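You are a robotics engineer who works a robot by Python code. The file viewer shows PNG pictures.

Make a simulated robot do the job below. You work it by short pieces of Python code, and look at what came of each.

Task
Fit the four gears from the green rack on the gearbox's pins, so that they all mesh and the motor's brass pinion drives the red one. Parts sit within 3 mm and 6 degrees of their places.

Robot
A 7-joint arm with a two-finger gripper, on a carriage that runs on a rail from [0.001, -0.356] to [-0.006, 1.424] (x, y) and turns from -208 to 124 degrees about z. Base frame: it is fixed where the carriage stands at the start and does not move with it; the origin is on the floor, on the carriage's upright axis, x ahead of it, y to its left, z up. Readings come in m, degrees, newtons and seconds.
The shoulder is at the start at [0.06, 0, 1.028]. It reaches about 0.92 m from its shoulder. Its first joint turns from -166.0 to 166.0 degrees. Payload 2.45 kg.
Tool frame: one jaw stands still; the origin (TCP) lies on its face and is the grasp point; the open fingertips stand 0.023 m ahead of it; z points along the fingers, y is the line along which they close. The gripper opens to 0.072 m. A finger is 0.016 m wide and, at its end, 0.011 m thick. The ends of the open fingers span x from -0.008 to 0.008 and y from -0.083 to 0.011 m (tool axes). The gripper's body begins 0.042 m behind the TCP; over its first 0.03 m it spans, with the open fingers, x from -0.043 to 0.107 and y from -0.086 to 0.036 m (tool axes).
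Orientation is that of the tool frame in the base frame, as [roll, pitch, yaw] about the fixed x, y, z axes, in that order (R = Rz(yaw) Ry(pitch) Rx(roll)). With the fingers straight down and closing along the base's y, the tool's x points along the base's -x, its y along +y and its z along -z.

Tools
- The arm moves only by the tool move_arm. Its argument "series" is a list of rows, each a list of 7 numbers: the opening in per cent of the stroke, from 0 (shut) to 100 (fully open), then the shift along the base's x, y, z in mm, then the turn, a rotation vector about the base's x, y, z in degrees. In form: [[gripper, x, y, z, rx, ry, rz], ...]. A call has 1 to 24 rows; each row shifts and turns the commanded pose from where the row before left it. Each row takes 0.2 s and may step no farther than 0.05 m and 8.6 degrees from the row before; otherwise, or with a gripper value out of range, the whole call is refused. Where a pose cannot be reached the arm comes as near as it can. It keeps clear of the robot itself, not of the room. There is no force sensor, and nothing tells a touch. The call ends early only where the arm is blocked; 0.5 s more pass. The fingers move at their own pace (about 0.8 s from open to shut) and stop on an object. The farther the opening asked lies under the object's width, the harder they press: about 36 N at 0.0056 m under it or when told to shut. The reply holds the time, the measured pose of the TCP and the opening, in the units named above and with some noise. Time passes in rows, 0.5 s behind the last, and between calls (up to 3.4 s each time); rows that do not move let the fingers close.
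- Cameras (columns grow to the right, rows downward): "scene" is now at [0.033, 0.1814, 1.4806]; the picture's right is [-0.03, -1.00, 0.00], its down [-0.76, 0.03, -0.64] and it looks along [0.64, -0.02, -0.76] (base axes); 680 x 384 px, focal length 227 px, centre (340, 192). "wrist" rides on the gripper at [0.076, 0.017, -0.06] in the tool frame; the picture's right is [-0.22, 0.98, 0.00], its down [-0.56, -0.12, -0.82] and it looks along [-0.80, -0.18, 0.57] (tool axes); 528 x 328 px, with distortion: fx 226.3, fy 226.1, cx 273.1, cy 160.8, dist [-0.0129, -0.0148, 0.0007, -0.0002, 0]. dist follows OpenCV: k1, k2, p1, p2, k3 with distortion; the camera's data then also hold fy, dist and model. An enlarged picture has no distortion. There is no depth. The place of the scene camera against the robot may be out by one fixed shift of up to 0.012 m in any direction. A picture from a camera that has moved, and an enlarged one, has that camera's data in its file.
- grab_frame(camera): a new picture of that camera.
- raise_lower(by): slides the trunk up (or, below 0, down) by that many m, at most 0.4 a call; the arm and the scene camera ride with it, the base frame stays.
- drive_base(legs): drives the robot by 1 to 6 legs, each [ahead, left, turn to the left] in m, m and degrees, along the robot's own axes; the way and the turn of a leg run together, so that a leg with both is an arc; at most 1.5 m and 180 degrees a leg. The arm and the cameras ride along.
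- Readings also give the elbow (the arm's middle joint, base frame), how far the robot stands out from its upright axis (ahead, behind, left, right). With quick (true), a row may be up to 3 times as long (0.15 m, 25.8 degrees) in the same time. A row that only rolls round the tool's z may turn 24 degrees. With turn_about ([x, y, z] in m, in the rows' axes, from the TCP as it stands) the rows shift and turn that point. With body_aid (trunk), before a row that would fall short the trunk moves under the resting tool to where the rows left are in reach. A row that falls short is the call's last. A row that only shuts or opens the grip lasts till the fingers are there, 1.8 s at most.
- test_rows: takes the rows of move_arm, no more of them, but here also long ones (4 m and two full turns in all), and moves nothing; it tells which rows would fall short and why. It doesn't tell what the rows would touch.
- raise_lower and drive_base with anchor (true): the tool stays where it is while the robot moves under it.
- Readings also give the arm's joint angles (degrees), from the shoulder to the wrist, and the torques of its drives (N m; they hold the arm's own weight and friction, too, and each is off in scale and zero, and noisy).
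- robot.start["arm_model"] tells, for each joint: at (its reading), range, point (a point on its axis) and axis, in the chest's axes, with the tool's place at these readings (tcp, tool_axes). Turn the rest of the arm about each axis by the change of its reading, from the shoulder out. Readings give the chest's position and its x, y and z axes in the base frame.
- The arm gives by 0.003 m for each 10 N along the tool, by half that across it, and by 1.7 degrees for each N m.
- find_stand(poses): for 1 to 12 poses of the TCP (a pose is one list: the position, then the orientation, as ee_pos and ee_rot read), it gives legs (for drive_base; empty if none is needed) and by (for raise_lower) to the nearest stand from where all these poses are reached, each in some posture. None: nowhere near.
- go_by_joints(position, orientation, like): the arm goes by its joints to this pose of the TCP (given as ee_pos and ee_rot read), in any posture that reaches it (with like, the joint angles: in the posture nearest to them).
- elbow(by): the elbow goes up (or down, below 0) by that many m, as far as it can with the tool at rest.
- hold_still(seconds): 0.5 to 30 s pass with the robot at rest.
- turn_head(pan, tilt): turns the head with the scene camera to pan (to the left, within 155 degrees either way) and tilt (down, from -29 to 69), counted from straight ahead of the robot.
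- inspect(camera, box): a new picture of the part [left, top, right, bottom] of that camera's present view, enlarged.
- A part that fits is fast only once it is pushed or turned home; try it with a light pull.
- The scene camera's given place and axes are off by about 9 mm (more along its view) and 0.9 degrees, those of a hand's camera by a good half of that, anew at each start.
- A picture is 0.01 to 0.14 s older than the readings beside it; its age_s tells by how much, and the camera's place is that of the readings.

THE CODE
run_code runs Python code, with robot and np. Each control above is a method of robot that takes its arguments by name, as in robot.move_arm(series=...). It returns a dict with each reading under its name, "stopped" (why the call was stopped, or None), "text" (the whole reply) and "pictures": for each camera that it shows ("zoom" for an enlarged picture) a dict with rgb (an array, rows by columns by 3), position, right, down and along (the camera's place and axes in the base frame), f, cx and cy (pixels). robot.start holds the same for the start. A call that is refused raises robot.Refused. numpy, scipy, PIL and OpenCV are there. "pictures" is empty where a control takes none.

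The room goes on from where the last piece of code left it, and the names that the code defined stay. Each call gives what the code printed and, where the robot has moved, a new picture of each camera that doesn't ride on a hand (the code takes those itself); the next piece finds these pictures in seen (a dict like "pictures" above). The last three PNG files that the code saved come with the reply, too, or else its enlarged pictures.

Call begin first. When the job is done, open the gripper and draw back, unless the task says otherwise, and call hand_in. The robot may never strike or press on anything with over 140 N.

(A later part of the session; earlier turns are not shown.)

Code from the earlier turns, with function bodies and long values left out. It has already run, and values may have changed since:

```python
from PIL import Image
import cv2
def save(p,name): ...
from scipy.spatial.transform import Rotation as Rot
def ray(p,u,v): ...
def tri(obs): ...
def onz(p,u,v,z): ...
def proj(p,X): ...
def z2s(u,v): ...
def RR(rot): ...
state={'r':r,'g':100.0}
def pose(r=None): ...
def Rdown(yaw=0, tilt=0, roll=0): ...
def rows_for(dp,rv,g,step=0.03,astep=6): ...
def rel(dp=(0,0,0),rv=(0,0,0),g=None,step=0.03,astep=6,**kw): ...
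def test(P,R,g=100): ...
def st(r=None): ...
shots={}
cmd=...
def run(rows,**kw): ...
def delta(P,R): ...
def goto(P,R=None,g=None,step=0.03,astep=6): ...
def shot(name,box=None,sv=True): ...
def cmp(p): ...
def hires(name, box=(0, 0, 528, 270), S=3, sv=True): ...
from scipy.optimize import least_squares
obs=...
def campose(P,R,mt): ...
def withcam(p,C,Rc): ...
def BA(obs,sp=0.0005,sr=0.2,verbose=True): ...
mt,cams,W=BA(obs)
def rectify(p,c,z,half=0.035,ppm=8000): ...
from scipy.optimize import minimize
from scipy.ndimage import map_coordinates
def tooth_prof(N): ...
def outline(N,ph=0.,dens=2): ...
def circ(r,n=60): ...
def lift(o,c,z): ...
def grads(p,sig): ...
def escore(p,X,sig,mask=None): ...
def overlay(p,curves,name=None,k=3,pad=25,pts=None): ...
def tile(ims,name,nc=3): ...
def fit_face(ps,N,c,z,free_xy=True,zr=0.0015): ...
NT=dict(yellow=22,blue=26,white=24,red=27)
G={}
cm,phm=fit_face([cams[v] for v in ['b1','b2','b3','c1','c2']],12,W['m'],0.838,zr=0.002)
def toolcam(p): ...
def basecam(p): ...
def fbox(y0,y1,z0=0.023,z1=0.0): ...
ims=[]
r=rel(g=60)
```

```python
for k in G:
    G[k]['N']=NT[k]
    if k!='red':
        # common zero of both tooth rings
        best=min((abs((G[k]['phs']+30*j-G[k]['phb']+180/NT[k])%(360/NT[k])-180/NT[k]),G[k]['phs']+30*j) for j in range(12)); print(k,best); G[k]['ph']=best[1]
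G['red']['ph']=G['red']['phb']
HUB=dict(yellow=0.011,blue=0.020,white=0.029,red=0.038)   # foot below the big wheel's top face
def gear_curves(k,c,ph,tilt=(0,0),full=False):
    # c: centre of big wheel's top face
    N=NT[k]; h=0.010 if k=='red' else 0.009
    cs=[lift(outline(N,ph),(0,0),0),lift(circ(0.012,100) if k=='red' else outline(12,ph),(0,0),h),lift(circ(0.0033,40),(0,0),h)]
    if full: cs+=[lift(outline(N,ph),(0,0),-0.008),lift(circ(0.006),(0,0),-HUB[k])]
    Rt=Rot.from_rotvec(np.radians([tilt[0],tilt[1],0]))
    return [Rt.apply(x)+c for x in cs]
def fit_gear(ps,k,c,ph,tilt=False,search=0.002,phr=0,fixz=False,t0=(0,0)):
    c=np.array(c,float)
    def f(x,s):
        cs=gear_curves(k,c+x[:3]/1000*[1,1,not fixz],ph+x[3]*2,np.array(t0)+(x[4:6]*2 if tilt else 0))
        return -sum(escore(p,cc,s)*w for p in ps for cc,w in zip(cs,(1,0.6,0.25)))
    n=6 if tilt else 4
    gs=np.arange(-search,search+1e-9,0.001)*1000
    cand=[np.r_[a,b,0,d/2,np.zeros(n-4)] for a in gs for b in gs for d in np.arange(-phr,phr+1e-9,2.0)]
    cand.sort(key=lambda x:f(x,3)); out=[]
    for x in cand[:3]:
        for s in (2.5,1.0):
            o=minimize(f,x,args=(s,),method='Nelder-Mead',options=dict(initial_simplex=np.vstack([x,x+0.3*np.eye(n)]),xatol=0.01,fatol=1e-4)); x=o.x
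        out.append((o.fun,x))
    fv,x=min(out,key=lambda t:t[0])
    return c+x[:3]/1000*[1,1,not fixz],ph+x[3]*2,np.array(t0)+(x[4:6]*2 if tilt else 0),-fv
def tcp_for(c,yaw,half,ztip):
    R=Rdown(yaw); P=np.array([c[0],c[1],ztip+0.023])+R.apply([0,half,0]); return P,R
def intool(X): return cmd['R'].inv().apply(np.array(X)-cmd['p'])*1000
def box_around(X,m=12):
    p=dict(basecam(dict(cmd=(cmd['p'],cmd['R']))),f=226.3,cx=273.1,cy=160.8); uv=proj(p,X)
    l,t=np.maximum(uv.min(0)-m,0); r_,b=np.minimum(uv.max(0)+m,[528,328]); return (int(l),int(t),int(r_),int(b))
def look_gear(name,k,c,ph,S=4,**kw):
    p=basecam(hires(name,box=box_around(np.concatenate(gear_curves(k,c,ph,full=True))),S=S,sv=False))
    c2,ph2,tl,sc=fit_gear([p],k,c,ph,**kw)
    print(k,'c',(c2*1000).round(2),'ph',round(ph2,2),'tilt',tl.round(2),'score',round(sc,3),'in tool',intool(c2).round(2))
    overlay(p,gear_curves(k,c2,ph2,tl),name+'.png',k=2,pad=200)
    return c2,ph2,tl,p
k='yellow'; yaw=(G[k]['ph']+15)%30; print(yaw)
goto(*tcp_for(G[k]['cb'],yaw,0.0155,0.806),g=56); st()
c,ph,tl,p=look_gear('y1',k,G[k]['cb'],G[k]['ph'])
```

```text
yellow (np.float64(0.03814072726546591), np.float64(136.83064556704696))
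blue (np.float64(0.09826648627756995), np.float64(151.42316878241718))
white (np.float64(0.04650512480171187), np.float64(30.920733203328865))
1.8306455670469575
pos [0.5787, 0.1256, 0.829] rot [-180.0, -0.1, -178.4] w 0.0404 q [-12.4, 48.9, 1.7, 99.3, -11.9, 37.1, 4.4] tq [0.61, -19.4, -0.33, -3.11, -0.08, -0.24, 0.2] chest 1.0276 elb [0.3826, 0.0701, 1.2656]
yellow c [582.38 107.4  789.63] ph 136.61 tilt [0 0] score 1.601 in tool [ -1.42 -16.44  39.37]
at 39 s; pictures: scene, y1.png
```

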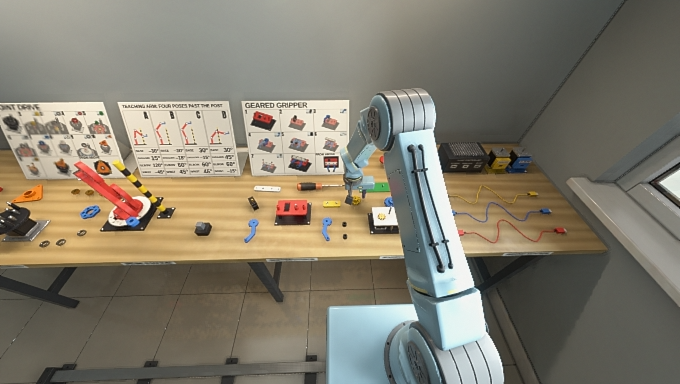

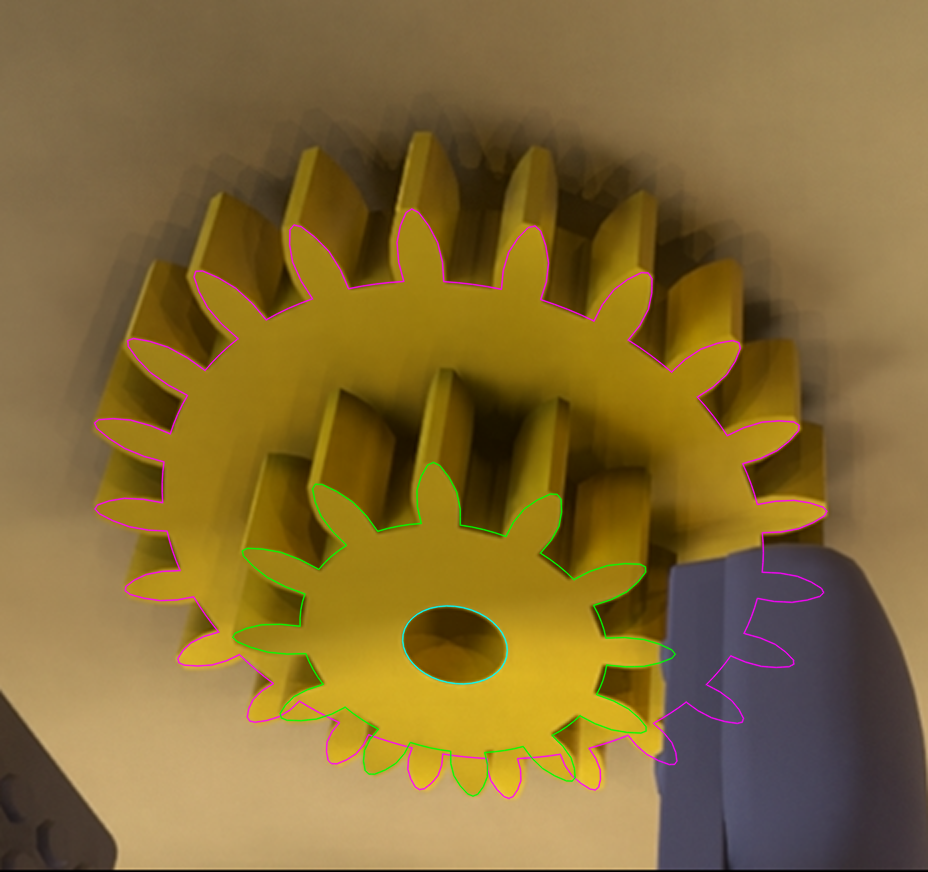

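```python
goto(*tcp_for(c,yaw,0.0152,c[2]+0.0035),step=0.005); st()
c,ph,tl,p=look_gear('y2',k,c,ph)
goto(*tcp_for(c,yaw,0.0140,c[2]+0.0012),step=0.005); st()
c,ph,tl,p=look_gear('y3',k,c,ph)
```

```text
pos [0.5814, 0.1241, 0.8157] rot [-180.0, -0.1, -178.3] w 0.0404 q [-12.3, 50.5, 1.6, 98.7, -11.6, 35.8, 4.6] tq [0.55, -19.31, -0.31, -3.47, -0.14, -0.09, 0.1] chest 1.0276 elb [0.3886, 0.0718, 1.256]
yellow c [581.68 107.63 790.55] ph 136.64 tilt [0 0] score 1.456 in tool [  0.69 -14.95  25.58]
pos [0.5827, 0.1235, 0.8149] rot [-180.0, -0.1, -178.3] w 0.0404 q [-12.1, 50.6, 1.6, 98.7, -11.6, 35.7, 4.5] tq [0.56, -19.0, -0.3, -3.23, -0.04, -0.26, 0.2] chest 1.0276 elb [0.3894, 0.071, 1.2577]
yellow c [580.76 107.52 789.85] ph 136.51 tilt [0 0] score 1.457 in tool [  0.93 -14.08  24.9 ]
at 41 s; pictures: scene, y2.png, y3.png
```

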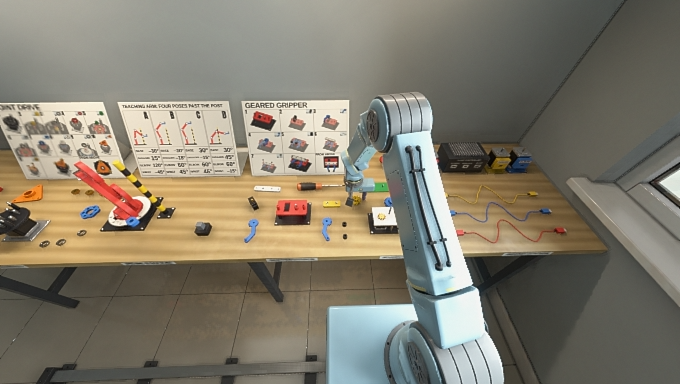

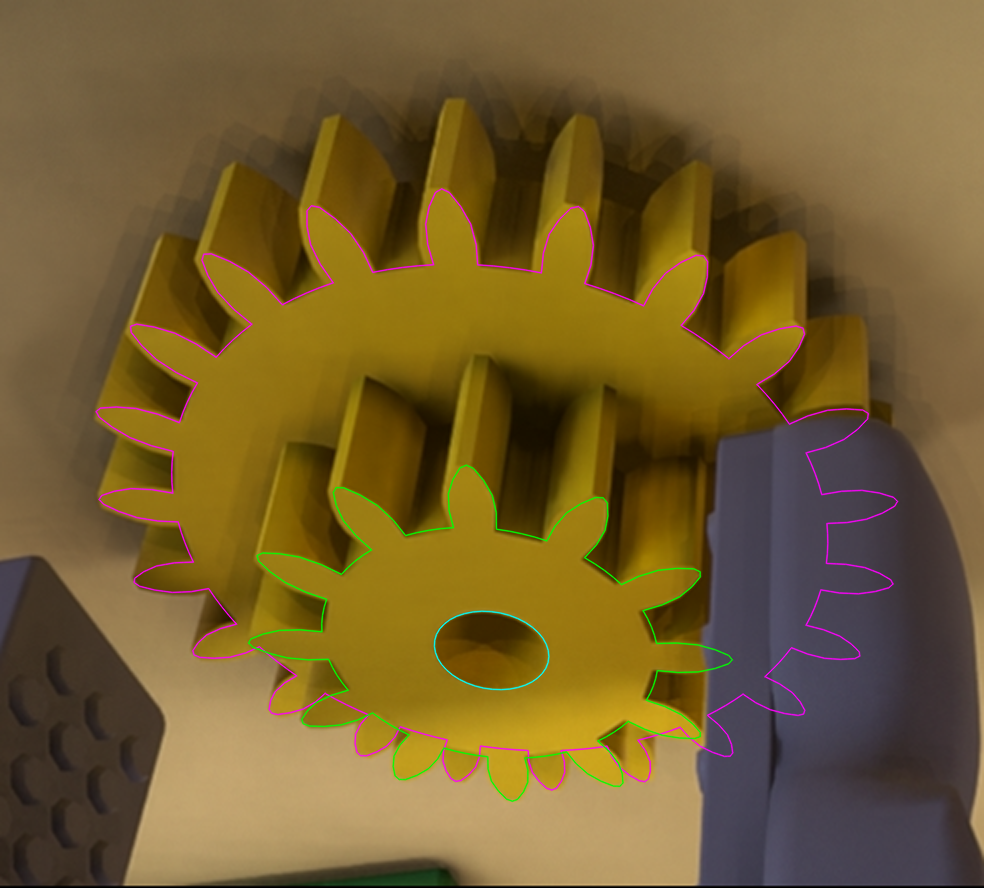

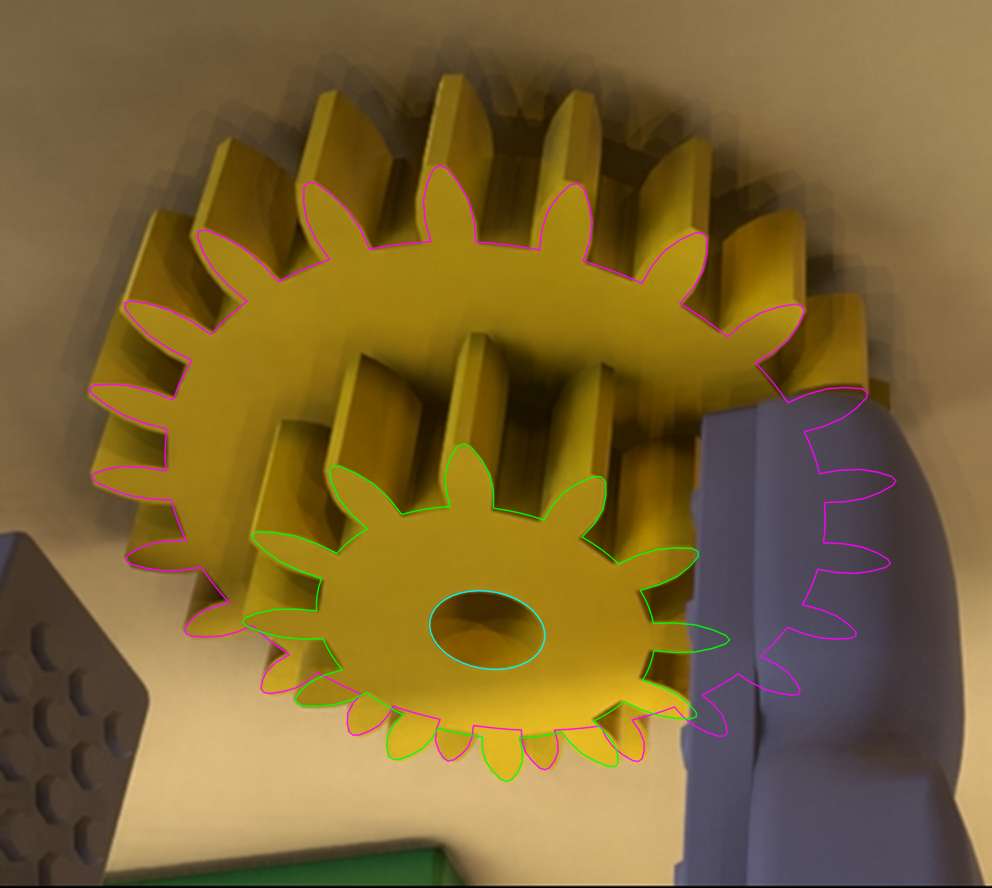

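```python
goto(*tcp_for(c,yaw,0.0139,c[2]+0.0010),step=0.005)
c,ph,tl,p=look_gear('y4',k,c,ph)
r=rel(g=42); r=rel(g=25); r=rel(g=25); st()
c,ph,tl,p=look_gear('y5',k,c,ph,tilt=True)
```

```text
yellow c [579.98 107.59 790.71] ph 137.2 tilt [0 0] score 1.384 in tool [  0.77 -13.8   23.14]
pos [0.5804, 0.1221, 0.8146] rot [-180.0, -0.1, -178.3] w 0.0358 q [-12.2, 50.6, 1.6, 98.9, -11.6, 35.5, 4.6] tq [0.59, -19.11, -0.35, -3.21, -0.09, -0.18, 0.18] chest 1.0276 elb [0.3894, 0.071, 1.2577]
yellow c [579.9  108.27 790.7 ] ph 136.96 tilt [-0.73  0.31] score 1.39 in tool [  0.83 -13.12  23.15]
at 43 s; pictures: scene, y4.png, y5.png
```

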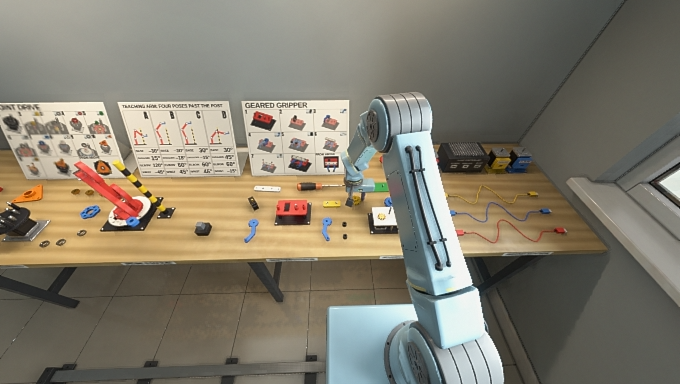

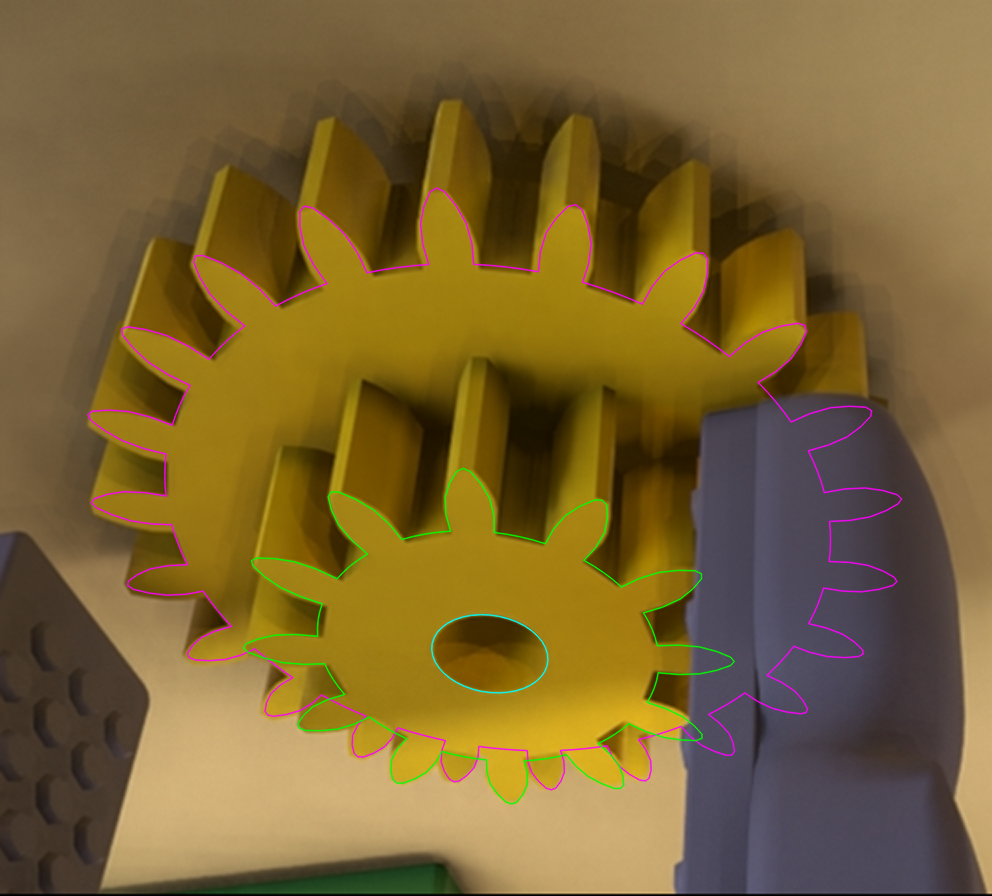

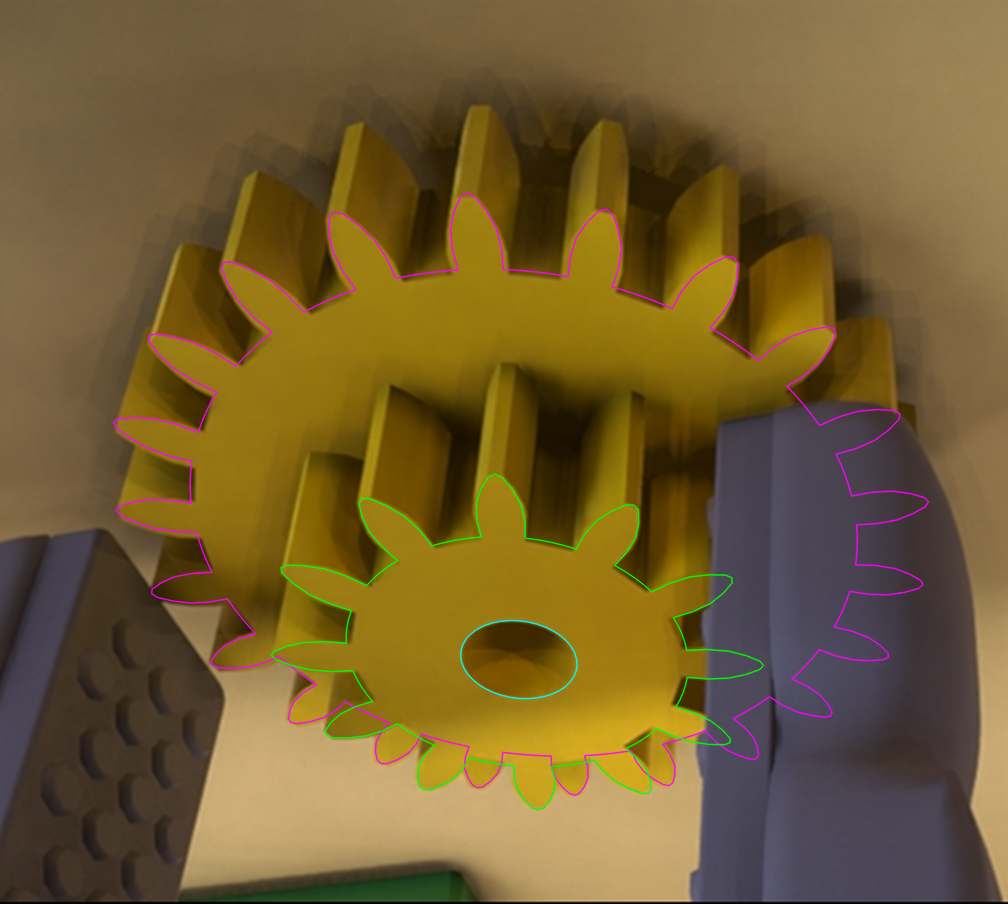

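```python
r=rel(g=56); r=rel((0,0,0.0017)); st()
c,ph,tl,p=look_gear('y4',k,c+[0,0,-0.0005],ph)
```

```text
pos [0.5806, 0.123, 0.8165] rot [-180.0, -0.1, -178.3] w 0.0399 q [-12.2, 50.4, 1.6, 99.0, -11.6, 35.7, 4.5] tq [0.45, -19.13, -0.31, -3.01, -0.17, -0.12, 0.16] chest 1.0276 elb [0.3879, 0.0698, 1.2592]
yellow c [580.56 107.2  789.51] ph 136.5 tilt [0 0] score 1.434 in tool [  0.2  -14.21  26.05]
at 44 s; pictures: scene, y4.png
```

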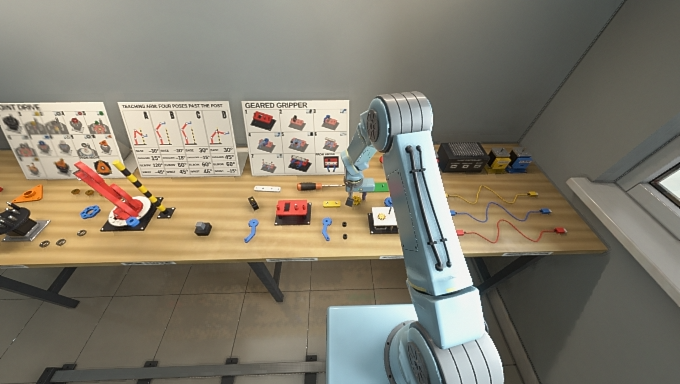

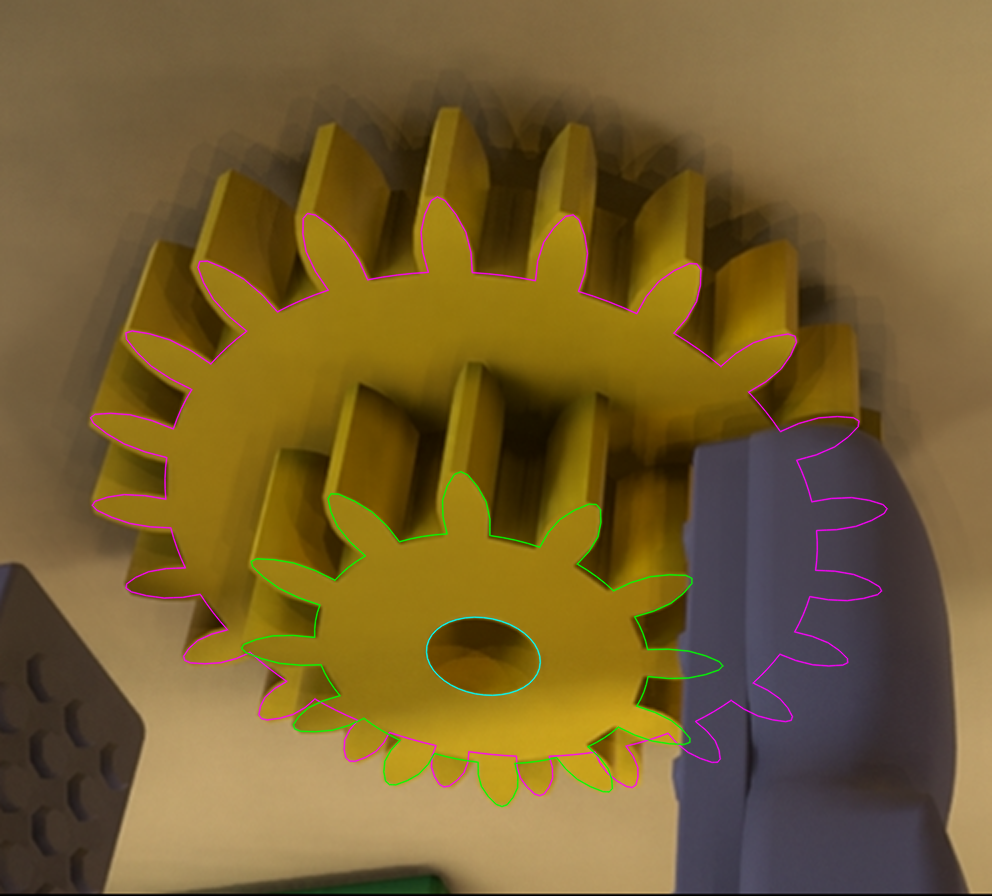

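```python
from matplotlib.path import Path as MPath
```

```text
Traceback (most recent call last):
  File "code21", line 1, in <module>
    from matplotlib.path import Path as MPath
ModuleNotFoundError: No module named 'matplotlib'
at 44 s; pictures: none, as the robot has not moved
```

```python
p=basecam(shots['y4'])
a=rectify(p,c,c[2]+0.009,half=0.016,ppm=25000)
b=rectify(p,c+[-0.014,0,0],c[2],half=0.016,ppm=25000)
def norm(a):
    a=a.astype(float); return (255*((a-a.min())/(a.max()-a.min()))**0.8).astype(np.uint8)
tile([norm(a),norm(b)],'rect.png')
```

```text
at 44 s; pictures: rect.png
```

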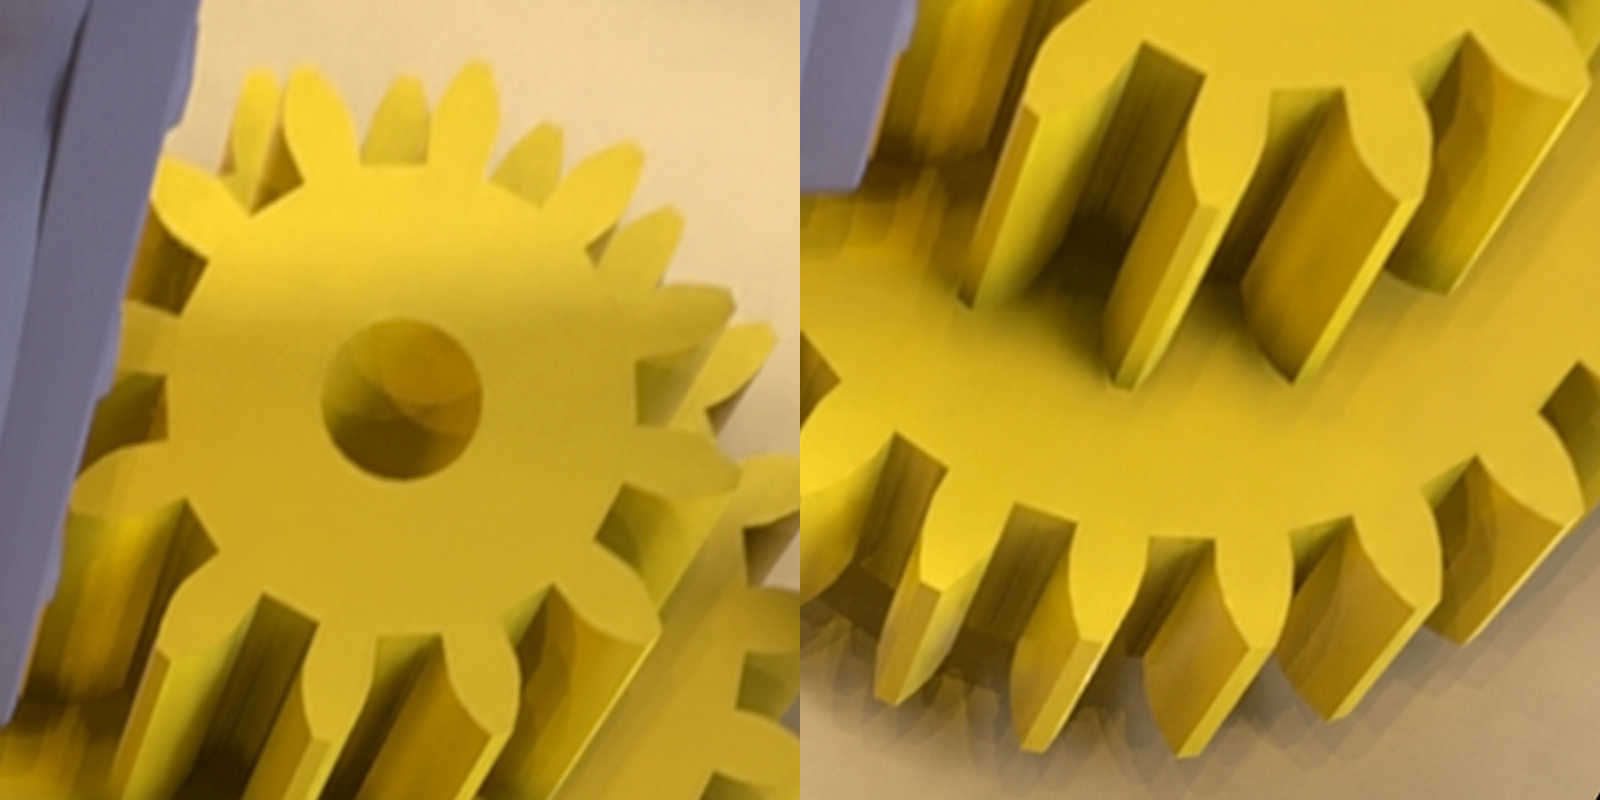

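```python
ST=np.array([-2.5,-1.5,-0.5,0.5,1.25,2.0])
PROF={12:np.array([1.15,1.3,1.33,1.1,0.8,0.4]),'b':np.array([1.25,1.38,1.33,1.1,0.8,0.4]),'dr':np.zeros(4)}
def gear_pts(N,PROF=PROF):
    # points and normals on the straight bits of the outline, one tooth, in mm
    w=PROF[12 if N==12 else 'b']; dr=PROF['dr'][:2] if N==12 else PROF['dr'][2:]
    rr=N+ST+np.interp(ST,[-2.5,2],dr); r=np.sqrt(rr**2-w**2)
    t=np.array([0.6,1.1,1.6,2.1,2.6,3.1,3.7,4.3]); i=t.astype(int)
    P=np.stack([np.interp(t,range(6),r),np.interp(t,range(6),w)],1); T=np.stack([r[i+1]-r[i],w[i+1]-w[i]],1); n=np.stack([-T[:,1],T[:,0]],1); n/=np.linalg.norm(n,axis=1)[:,None]
    a0=np.arctan2(w[0],r[0]); aa=a0+(2*np.pi/N-2*a0)*np.array([0.27,0.42,0.58,0.73]); u=np.stack([np.cos(aa),np.sin(aa)],1)
    P=np.concatenate([P,P*[1,-1],u*rr[0],[[rr[-1],0]]]); n=np.concatenate([n,n*[1,-1],u,[[1,0]]])
    A=2*np.pi*np.arange(N)/N; M=np.array([[np.cos(A),np.sin(A)],[-np.sin(A),np.cos(A)]]).transpose(2,0,1)
    return (P@M).reshape(-1,2)/1000,(n@M).reshape(-1,2)
def model(k,PROF=PROF):
    out=[]
    if k!='m': P,n=gear_pts(NT[k],PROF); out.append((P,n,0,0))
    h={'red':0.010,'m':0}.get(k,0.009)
    out.append((circ(0.012,90),circ(1,90),h,1) if k=='red' else (*gear_pts(12,PROF),h,1))
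    if k!='m': out.append((circ(0.00325,30),circ(1,30),h,2))
    return np.concatenate([np.c_[P,np.full(len(P),z)] for P,n,z,i in out]),np.concatenate([np.c_[n,np.zeros(len(P))] for P,n,z,i in out]),np.concatenate([np.full(len(P),i) for P,n,z,i in out])
def Rg(ph,tl): return Rot.from_rotvec(np.radians([tl[0],tl[1],0]))*Rot.from_euler('z',ph,degrees=True)
def find_edges(p,X,Nn,rng,sig=0.8):
    uv=proj(p,X); T=np.cross(Nn,[0,0,1.]) if Nn.shape[1]==3 else Nn[:,3:]
    t=proj(p,X+T*1e-4)-uv; n=np.stack([t[:,1],-t[:,0]],1); n/=np.linalg.norm(n,axis=1)[:,None]
    s=np.arange(-rng,rng+1e-6,0.25); q=uv[:,None]+s[None,:,None]*n[:,None]
    gx,gy=grads(p,sig); co=[q[...,1],q[...,0]]
    g=np.sqrt(sum((map_coordinates(gx[...,c],co,order=1)*n[:,:1]+map_coordinates(gy[...,c],co,order=1)*n[:,1:])**2 for c in range(3)))
    j=(g*np.exp(-0.5*(s/rng)**2)).argmax(1); ii=np.arange(len(j))
    for _ in range(4):
        jc=j.clip(1,len(s)-2); j=jc+np.stack([g[ii,jc-1],g[ii,jc],g[ii,jc+1]],1).argmax(1)-1
    ok=(j>0)&(j<len(s)-1); jc=j.clip(2,len(s)-3)
    a,b,c_=g[ii,jc-2],g[ii,jc],g[ii,jc+2]; d=s[jc]+0.5*np.clip(0.5*(a-c_)/np.minimum(a-2*b+c_,-1e-9),-1,1)
    H,Wd=p['rgb'].shape[:2]; ok&=(uv[:,0]>rng+3)&(uv[:,1]>rng+3)&(uv[:,0]<Wd-rng-3)&(uv[:,1]<H-rng-3)
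    return uv+d[:,None]*n,n,ok*np.clip((b-0.04)/0.15,0,1)
def hull_mask(p,Xs,uv,grow=3):
    h=cv2.convexHull(proj(p,Xs).astype(np.float32))
    return np.array([cv2.pointPolygonTest(h,(float(u),float(v)),True)>-grow for u,v in uv])
def finger_mask(p,uv,w):
    tc=toolcam(p); m=np.zeros(len(uv),bool)
    for y0,sg in((0,1),(-w,-1)):
        Xs=np.array([[x,y0+sg*y,z] for x in(-0.008,0.008) for z,th in((0.023,0.011),(0.005,0.0135),(-0.02,0.014)) for y in(0,th)])
        m|=hull_mask(tc,Xs,uv)
    return m
def vis(p,k,c,ph,tl,X,idx,w):
    uv=proj(p,X); bad=finger_mask(p,uv,w) if w is not None else np.zeros(len(X),bool)
    if k!='m':
        r_=0.012 if k=='red' else 0.0135
        Xs=Rg(ph,tl).apply(np.concatenate([lift(circ(r_,24),(0,0),0),lift(circ(r_,24),(0,0),0.0095)]))+c
        bad|=hull_mask(p,Xs,uv,1)&(idx==0)
    return ~bad
def refine(ps,k,c,ph,tl=(0,0),tilt=False,w=None,zprior=None,rngs=(3,2,1.5),ret=False):
    M,Nn,idx=model(k); x=np.r_[np.array(c)*1000,ph,tl].astype(float)
    for rng in rngs:
        E=[]
        for p in ps:
            R=Rg(x[3],x[4:]); X=R.apply(M)+x[:3]/1000
            e,n,wt=find_edges(p,X,R.apply(Nn),rng); E.append((p,e,n,wt*vis(p,k,x[:3]/1000,x[3],x[4:],X,idx,w)))
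        def res(x):
            X=Rg(x[3],x[4:]).apply(M)+x[:3]/1000
            return np.concatenate([(((proj(p,X)-e)*n).sum(1)*wt)[wt>0] for p,e,n,wt in E]+[(x[4:]-tl)*(0.1 if tilt else 100),[0 if zprior is None else (x[2]-zprior*1000)*100]])
        s=least_squares(res,x,loss='cauchy',f_scale=0.4); x=s.x
    if ret: return x,E
    return x[:3]/1000,x[3],x[4:],np.median(np.abs(s.fun))
# fit the profile on the close pictures
for it in range(3):
    D=[]
    for n,c0,w in [('y1',(582.38,107.4,789.63),.04),('y2',(581.68,107.63,790.55),.04),('y3',(580.76,107.52,789.85),.04),('y4',(580.56,107.2,789.51),.04)]:
        D.append(refine([basecam(shots[n])],'yellow',np.array(c0)/1000,136.6,w=w,ret=True))
    def res(y):
        M=model('yellow',{12:y[:6],'b':y[6:12],'dr':np.zeros(4)})[0]; o=[]
        for i,(x,E) in enumerate(D):
            z=x[:4]+y[12+4*i:16+4*i]; X=Rg(z[3],(0,0)).apply(M)+z[:3]/1000
            o+=[(((proj(p,X)-e)*n).sum(1)*wt)[wt>0] for p,e,n,wt in E]
        return np.concatenate(o)
    s=least_squares(res,np.r_[PROF[12],PROF['b'],np.zeros(16)],loss='cauchy',f_scale=0.4); PROF[12][:]=s.x[:6]; PROF['b'][:]=s.x[6:12]
    print(PROF,np.median(np.abs(s.fun)))
for n,c0,w in [('y1',(582.38,107.4,789.63),.04),('y2',(581.68,107.63,790.55),.04),('y3',(580.76,107.52,789.85),.04),('y5',(579.9,108.27,790.7),.036),('y4',(580.56,107.2,789.51),.04)]:
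    for tt in (False,True):
        o=refine([basecam(shots[n])],'yellow',np.array(c0)/1000,136.6,w=w,tilt=tt); P,R=shots[n]['cmd']
        print(n,(o[0]*1000).round(2),round(o[1],2),o[2].round(2),round(o[3],3),(R.inv().apply(o[0]-P)*1000).round(2))
for kk,vs in dict(yellow=['c1','c2','b1','b2'],blue=['c1','c2','b1','b4','c3'],white=['d1','d3','d2'],red=['d1','d2','d3']).items():
    print(kk,refine([cams[v] for v in vs],kk,G[kk]['cb'],G[kk]['ph'],w=0.072,tilt=True))
    for v in vs: print('   ',v,refine([cams[v]],kk,G[kk]['cb'],G[kk]['ph'],w=0.072))
```

```text
{12: array([1.1858, 1.3206, 1.405 , 1.1436, 0.8069, 0.3678]), 'b': array([1.4207, 1.5514, 1.4505, 1.1924, 0.8707, 0.5143]), 'dr': array([0., 0., 0., 0.])} 0.2283149781713144
{12: array([1.1868, 1.3237, 1.4332, 1.1563, 0.8128, 0.346 ]), 'b': array([1.4353, 1.5694, 1.4753, 1.209 , 0.8929, 0.5183]), 'dr': array([0., 0., 0., 0.])} 0.22362739705063103
{12: array([1.1876, 1.3243, 1.4337, 1.1547, 0.8127, 0.3454]), 'b': array([1.4404, 1.5687, 1.4744, 1.2085, 0.891 , 0.5193]), 'dr': array([0., 0., 0., 0.])} 0.2206941899443332
y1 [582.34 107.37 789.64] 137.03 [0. 0.] 0.222 [ -1.39 -16.47  39.36]
y1 [582.25 107.45 789.73] 137.14 [0.25 0.18] 0.211 [ -1.3  -16.39  39.27]
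y2 [581.74 107.53 790.43] 136.98 [0. 0.] 0.222 [  0.64 -15.06  25.7 ]
y2 [581.67 107.59 790.51] 137.08 [0.17 0.07] 0.206 [  0.71 -14.99  25.63]
y3 [580.82 107.42 789.73] 136.84 [0. 0.] 0.204 [  0.87 -14.18  25.02]
y3 [580.73 107.48 789.81] 136.92 [0.16 0.14] 0.192 [  0.95 -14.11  24.95]
y5 [580.64 107.9  789.96] 137.0 [-0.98  0.  ] 0.219 [  0.1  -13.51  23.89]
y5 [580.58 107.93 789.99] 136.98 [-1.   0.2] 0.198 [  0.16 -13.48  23.86]
y4 [580.63 107.1  789.37] 136.84 [0. 0.] 0.217 [  0.14 -14.31  26.18]
y4 [580.56 107.17 789.45] 136.94 [0.17 0.13] 0.207 [  0.21 -14.24  26.11]
yellow (array([0.5809, 0.1083, 0.7895]), np.float64(136.85258225847727), array([-0.1334, -0.0095]), np.float64(0.25129228373367507))
    c1 (array([0.5811, 0.1086, 0.7889]), np.float64(136.91112191021776), array([-0.0004, -0.0002]), np.float64(0.1861647972889046))
    c2 (array([0.5809, 0.1085, 0.7894]), np.float64(136.9378350658669), array([-0.    , -0.0002]), np.float64(0.18675528738649583))
    b1 (array([0.5813, 0.1089, 0.7887]), np.float64(136.8529759631389), array([-0.0002,  0.0002]), np.float64(0.19912938416960782))
    b2 (array([0.5813, 0.1084, 0.7894]), np.float64(136.85048122419903), array([ 0.    , -0.0001]), np.float64(0.20398091270224625))
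blue (array([ 0.558 , -0.0307,  0.7985]), np.float64(151.5253268881014), array([-0.1079,  0.1663]), np.float64(0.2698172589384158))
    c1 (array([ 0.5579, -0.0308,  0.7987]), np.float64(151.53721857553109), array([-0.0002, -0.0002]), np.float64(0.1741113309143695))
    c2 (array([ 0.5579, -0.0306,  0.7985]), np.float64(151.58731875370685), array([-0.0003,  0.0004]), np.float64(0.26594822018297487))
    b1 (array([ 0.5581, -0.0306,  0.7982]), np.float64(151.54273210018144), array([-0.0006,  0.0008]), np.float64(0.2249817021022143))
    b4 (array([ 0.5582, -0.0306,  0.7985]), np.float64(151.53773149151093), array([-0.    ,  0.0007]), np.float64(0.27015591227754865))
    c3 (array([ 0.5582, -0.0306,  0.7983]), np.float64(151.5450590876017), array([-0.0006,  0.0005]), np.float64(0.24541144250148877))
white (array([ 0.7334, -0.1675,  0.8072]), np.float64(30.849994775345746), array([-0.0858,  0.0397]), np.float64(0.2160532500491765))
    d1 (array([ 0.7331, -0.1673,  0.8078]), np.float64(30.890385373034583), array([-0.0003,  0.0002]), np.float64(0.19146976145072092))
    d3 (array([ 0.7334, -0.1675,  0.8072]), np.float64(30.817418034868602), array([-0.0002,  0.0006]), np.float64(0.1897215362182716))
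    d2 (array([ 0.7334, -0.1674,  0.8075]), np.float64(30.960859763896124), array([-0.0004, -0.0001]), np.float64(0.19127099605869705))
red (array([ 0.784 , -0.0426,  0.8163]), np.float64(12.54774560173097), array([0.1102, 0.282 ]), np.float64(0.30960848686736997))
    d1 (array([ 0.7844, -0.0423,  0.8158]), np.float64(12.414644291946217), array([-0.0002,  0.0008]), np.float64(0.29246642528730576))
    d2 (array([ 0.7843, -0.0426,  0.8157]), np.float64(12.568469018734396), array([ 0.0004, -0.0007]), np.float64(0.21957486494031841))
    d3 (array([ 0.7843, -0.0427,  0.8162]), np.float64(12.331812899276988), array([0.0002, 0.0012]), np.float64(0.2774912773097305))
at 44 s; pictures: none, as the robot has not moved
```

```python
def look_gear(name,k,c,ph,S=4,search=0.002,tilt=True,sv=True,phr=0):
    p=basecam(hires(name,box=box_around(np.concatenate(gear_curves(k,c,ph,full=True))),S=S,sv=False))
    c2,ph2,tl,sc=fit_gear([p],k,c,ph,search=search,phr=phr)
    c2,ph2,tl,sc=refine([p],k,c2,ph2,tilt=tilt,w=state['r']['grip_width'],rngs=(4,3,2,1.5))
    print(k,'c',(c2*1000).round(2),'ph',round(ph2,2),'tilt',tl.round(2),'res',round(sc,3),'in tool',intool(c2).round(2))
    if sv: overlay(p,gear_curves(k,c2,ph2,tl),name+'.png',k=1,pad=200)
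    return c2,ph2,tl,p
r=rel(g=46); r=rel((0,-0.0002,-0.0008)); st()
c,ph,tl,p=look_gear('y4',k,c,ph)
```

```text
pos [0.5803, 0.1221, 0.815] rot [-180.0, -0.1, -178.3] w 0.0327 q [-12.1, 50.5, 1.6, 99.0, -11.6, 35.5, 4.5] tq [0.62, -18.99, -0.09, -3.06, -0.02, -0.27, 0.12] chest 1.0276 elb [0.3892, 0.0717, 1.2553]
yellow c [580.52 107.16 789.68] ph 136.76 tilt [0.19 0.1 ] res 0.184 in tool [  0.24 -14.06  25.07]
at 45 s; pictures: scene, y4.png
```

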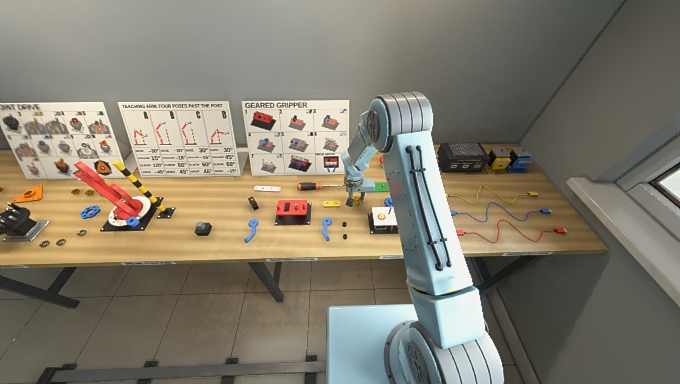

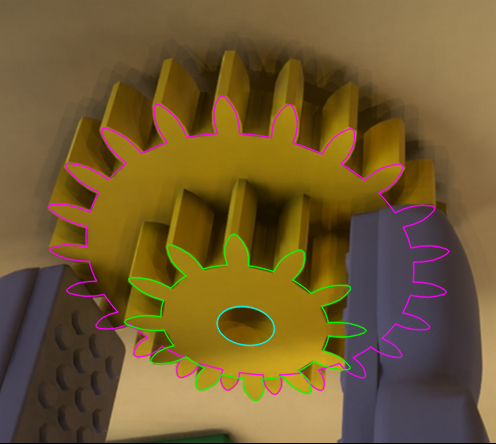

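```python
r=rel(g=27); r=rel(g=27); st()
c,ph,tl,p=look_gear('y5',k,c,ph)
r=rel((0,0,0.02),step=0.005); st()
c,ph,tl,p=look_gear('y6',k,c+[0,0,0.02],ph)
```

```text
pos [0.5803, 0.1222, 0.8149] rot [-180.0, -0.1, -178.3] w 0.0258 q [-12.1, 50.5, 1.6, 99.0, -11.6, 35.5, 4.5] tq [0.49, -19.19, -0.26, -3.17, -0.11, -0.14, 0.16] chest 1.0276 elb [0.3892, 0.0717, 1.2553]
yellow c [580.54 107.79 789.89] ph 136.73 tilt [0.19 0.11] res 0.183 in tool [  0.2  -13.42  24.86]
pos [0.5791, 0.1208, 0.8356] rot [-180.0, -0.1, -178.3] w 0.0265 q [-12.0, 48.2, 1.7, 99.4, -12.1, 37.7, 3.7] tq [0.34, -18.56, -0.33, -3.56, -0.18, -0.08, 0.13] chest 1.0276 elb [0.3793, 0.0696, 1.2711]
yellow c [580.53 107.2  807.08] ph 136.66 tilt [-0.47  0.4 ] res 0.219 in tool [  0.23 -14.01  27.67]
at 48 s; pictures: scene, y5.png, y6.png
```

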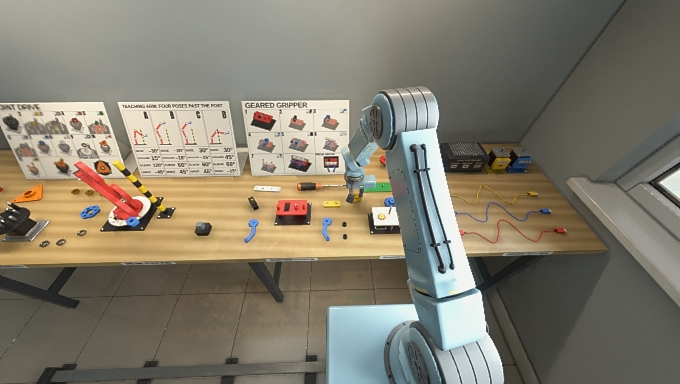

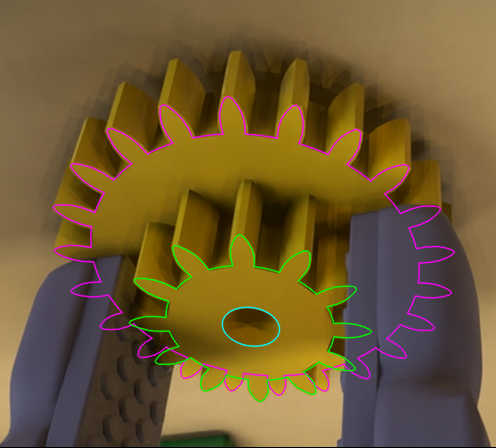

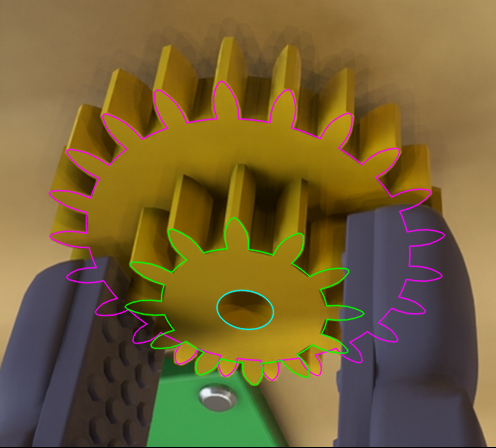

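```python
r=robot.hold_still(seconds=0.5); state['r']=r; st()
c,ph,tl,p=look_gear('y7',k,c,ph,S=6)
print(r['clock'])
```

```text
pos [0.5791, 0.1208, 0.8355] rot [-180.0, -0.1, -178.3] w 0.0255 q [-12.0, 48.3, 1.7, 99.4, -12.0, 37.7, 3.7] tq [0.59, -18.65, -0.23, -3.24, -0.09, -0.19, 0.17] chest 1.0276 elb [0.3793, 0.0696, 1.2711]
yellow c [580.57 107.69 807.03] ph 136.68 tilt [-0.47  0.33] res 0.303 in tool [  0.18 -13.52  27.72]
48.1
at 48 s; pictures: scene, y7.png
```

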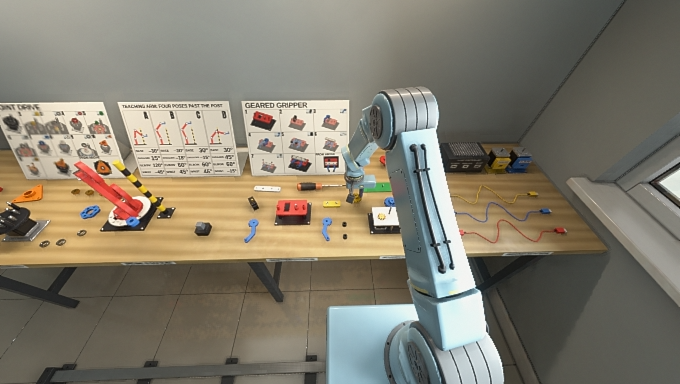

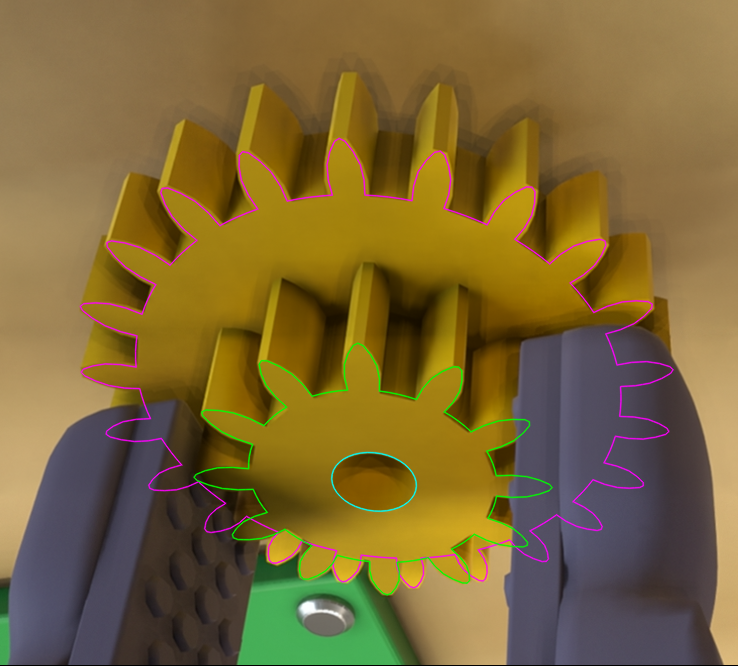

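```python
r=rel(g=0); st()
for i in range(3):
    r=rel((0,0,-0.0056),step=0.003); st()
c,ph,tl,p=look_gear('y6',k,c+[0,0,-0.0168],ph)
```

```text
pos [0.5791, 0.1208, 0.8354] rot [-180.0, -0.1, -178.3] w 0.0255 q [-12.0, 48.3, 1.7, 99.4, -12.0, 37.7, 3.7] tq [0.59, -18.99, -0.16, -3.26, -0.14, -0.17, 0.16] chest 1.0276 elb [0.3793, 0.0696, 1.2711]
pos [0.5802, 0.1213, 0.8305] rot [-180.0, -0.1, -178.4] w 0.0255 q [-12.0, 48.9, 1.7, 99.2, -11.9, 37.2, 3.9] tq [0.2, -19.3, -0.31, -3.21, 0.01, -0.28, 0.21] chest 1.0276 elb [0.386, 0.0674, 1.2642]
pos [0.5801, 0.1206, 0.8241] rot [-180.0, -0.2, -178.4] w 0.0255 q [-12.0, 49.5, 1.7, 99.2, -11.8, 36.5, 4.1] tq [0.65, -19.32, -0.42, -3.29, 0.0, -0.26, 0.19] chest 1.0276 elb [0.3845, 0.0703, 1.2641]
pos [0.5793, 0.121, 0.819] rot [-180.0, -0.1, -178.3] w 0.0255 q [-12.0, 50.1, 1.6, 99.1, -11.6, 35.9, 4.3] tq [0.47, -18.96, -0.38, -3.26, 0.0, -0.27, 0.21] chest 1.0276 elb [0.3873, 0.0706, 1.2599]
yellow c [580.49 107.73 790.27] ph 136.66 tilt [-0.49  0.49] res 0.193 in tool [  0.25 -13.48  27.69]
at 51 s; pictures: scene, y6.png
```

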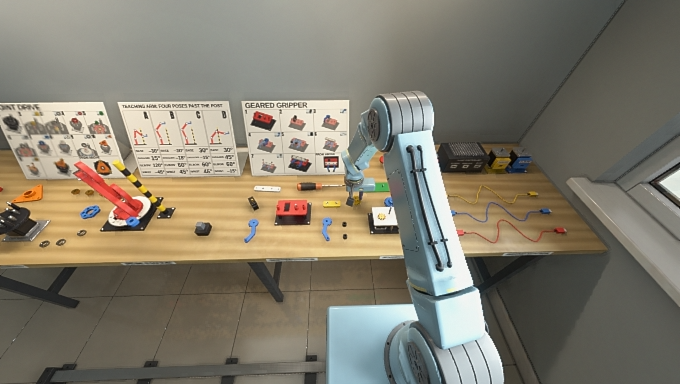

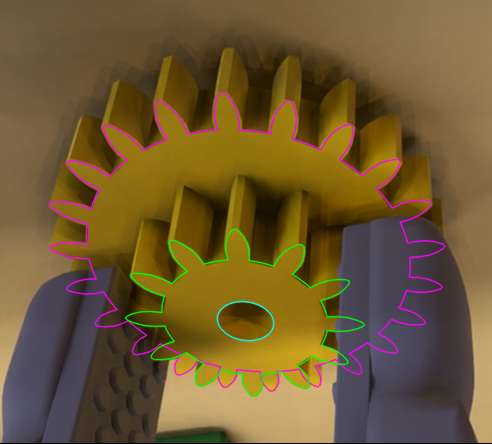

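```python
r=rel((0,0,-0.0005)); r=rel(g=46); r=rel((0,0.0003,-0.0024)); st()
c,ph,tl,p=look_gear('y4',k,c+[0,0,-0.0005],ph,sv=False)
t=intool(c)
if 24.3<t[2]<25.6:
    r=rel(g=0); r=rel(g=0); st()
    c,ph,tl,p=look_gear('y5',k,c,ph,sv=False)
    r=rel((0,0,0.006),step=0.003); st()
    c,ph,tl,p=look_gear('y6',k,c+[0,0,0.006],ph)
```

```text
pos [0.5803, 0.1224, 0.8164] rot [-180.0, -0.1, -178.3] w 0.0325 q [-12.1, 50.4, 1.6, 99.0, -11.6, 35.7, 4.4] tq [0.29, -18.97, -0.44, -3.25, -0.05, -0.28, 0.23] chest 1.0276 elb [0.3875, 0.0728, 1.2589]
yellow c [580.35 106.37 788.92] ph 136.67 tilt [0.17 0.14] res 0.193 in tool [  0.45 -15.13  26.13]
at 52 s; pictures: scene, 256_zoom.png, 257_zoom.png
```

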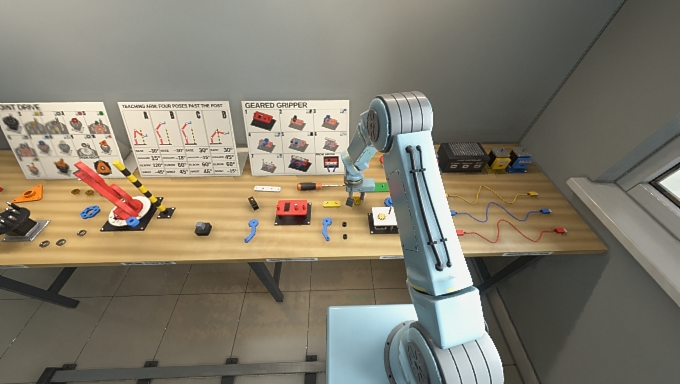

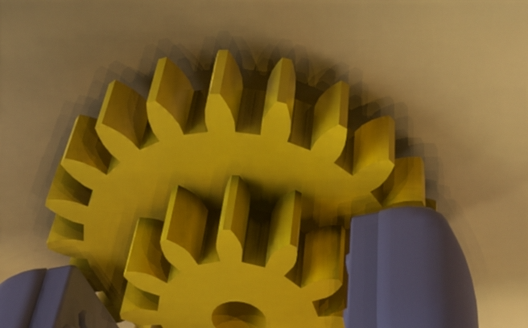

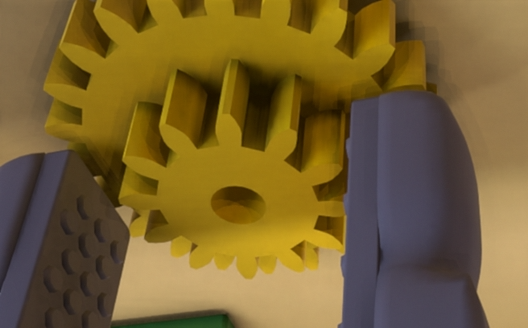

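```python
def centre_on(k,c,ph,half,zt=24.9,n=5):
    for i in range(n):
        e=intool(c)-[0,-half,zt]
        if abs(e[0])<0.7 and -0.45<e[1]<0.3 and -0.45<e[2]<0.45: return c,ph,True
        rel(cmd['R'].apply(e)*0.0006,step=0.003)
        c,ph,tl,p=look_gear('t',k,c,ph,sv=False,search=0.001)
    return c,ph,False
c,ph,ok=centre_on(k,c,ph,14.05)
if ok:
    r=rel(g=0); r=rel(g=0); st()
    c,ph,tl,p=look_gear('y5',k,c,ph,sv=False)
    r=rel((0,0,0.006),step=0.003); st()
    c,ph,tl,p=look_gear('y6',k,c+[0,0,0.006],ph)
```

```text
yellow c [580.08 106.79 789.17] ph 136.73 tilt [0.18 0.13] res 0.183 in tool [  0.44 -14.06  25.14]
pos [0.58, 0.1209, 0.816] rot [-180.0, -0.1, -178.3] w 0.0256 q [-12.0, 50.5, 1.6, 99.1, -11.5, 35.5, 4.4] tq [0.52, -19.19, -0.26, -3.18, -0.09, -0.16, 0.17] chest 1.0276 elb [0.3908, 0.0714, 1.2558]
yellow c [580.12 107.43 789.3 ] ph 136.73 tilt [0.19 0.13] res 0.176 in tool [  0.37 -13.42  25.02]
pos [0.5793, 0.1204, 0.8209] rot [-180.0, -0.1, -178.4] w 0.0256 q [-12.0, 49.8, 1.6, 99.1, -11.7, 36.2, 4.2] tq [0.42, -18.64, -0.31, -3.22, -0.2, -0.13, 0.13] chest 1.0276 elb [0.3875, 0.0713, 1.2617]
yellow c [580.13 107.42 795.28] ph 136.71 tilt [0.19 0.14] res 0.19 in tool [  0.37 -13.43  25.03]
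at 54 s; pictures: scene, y6.png
```

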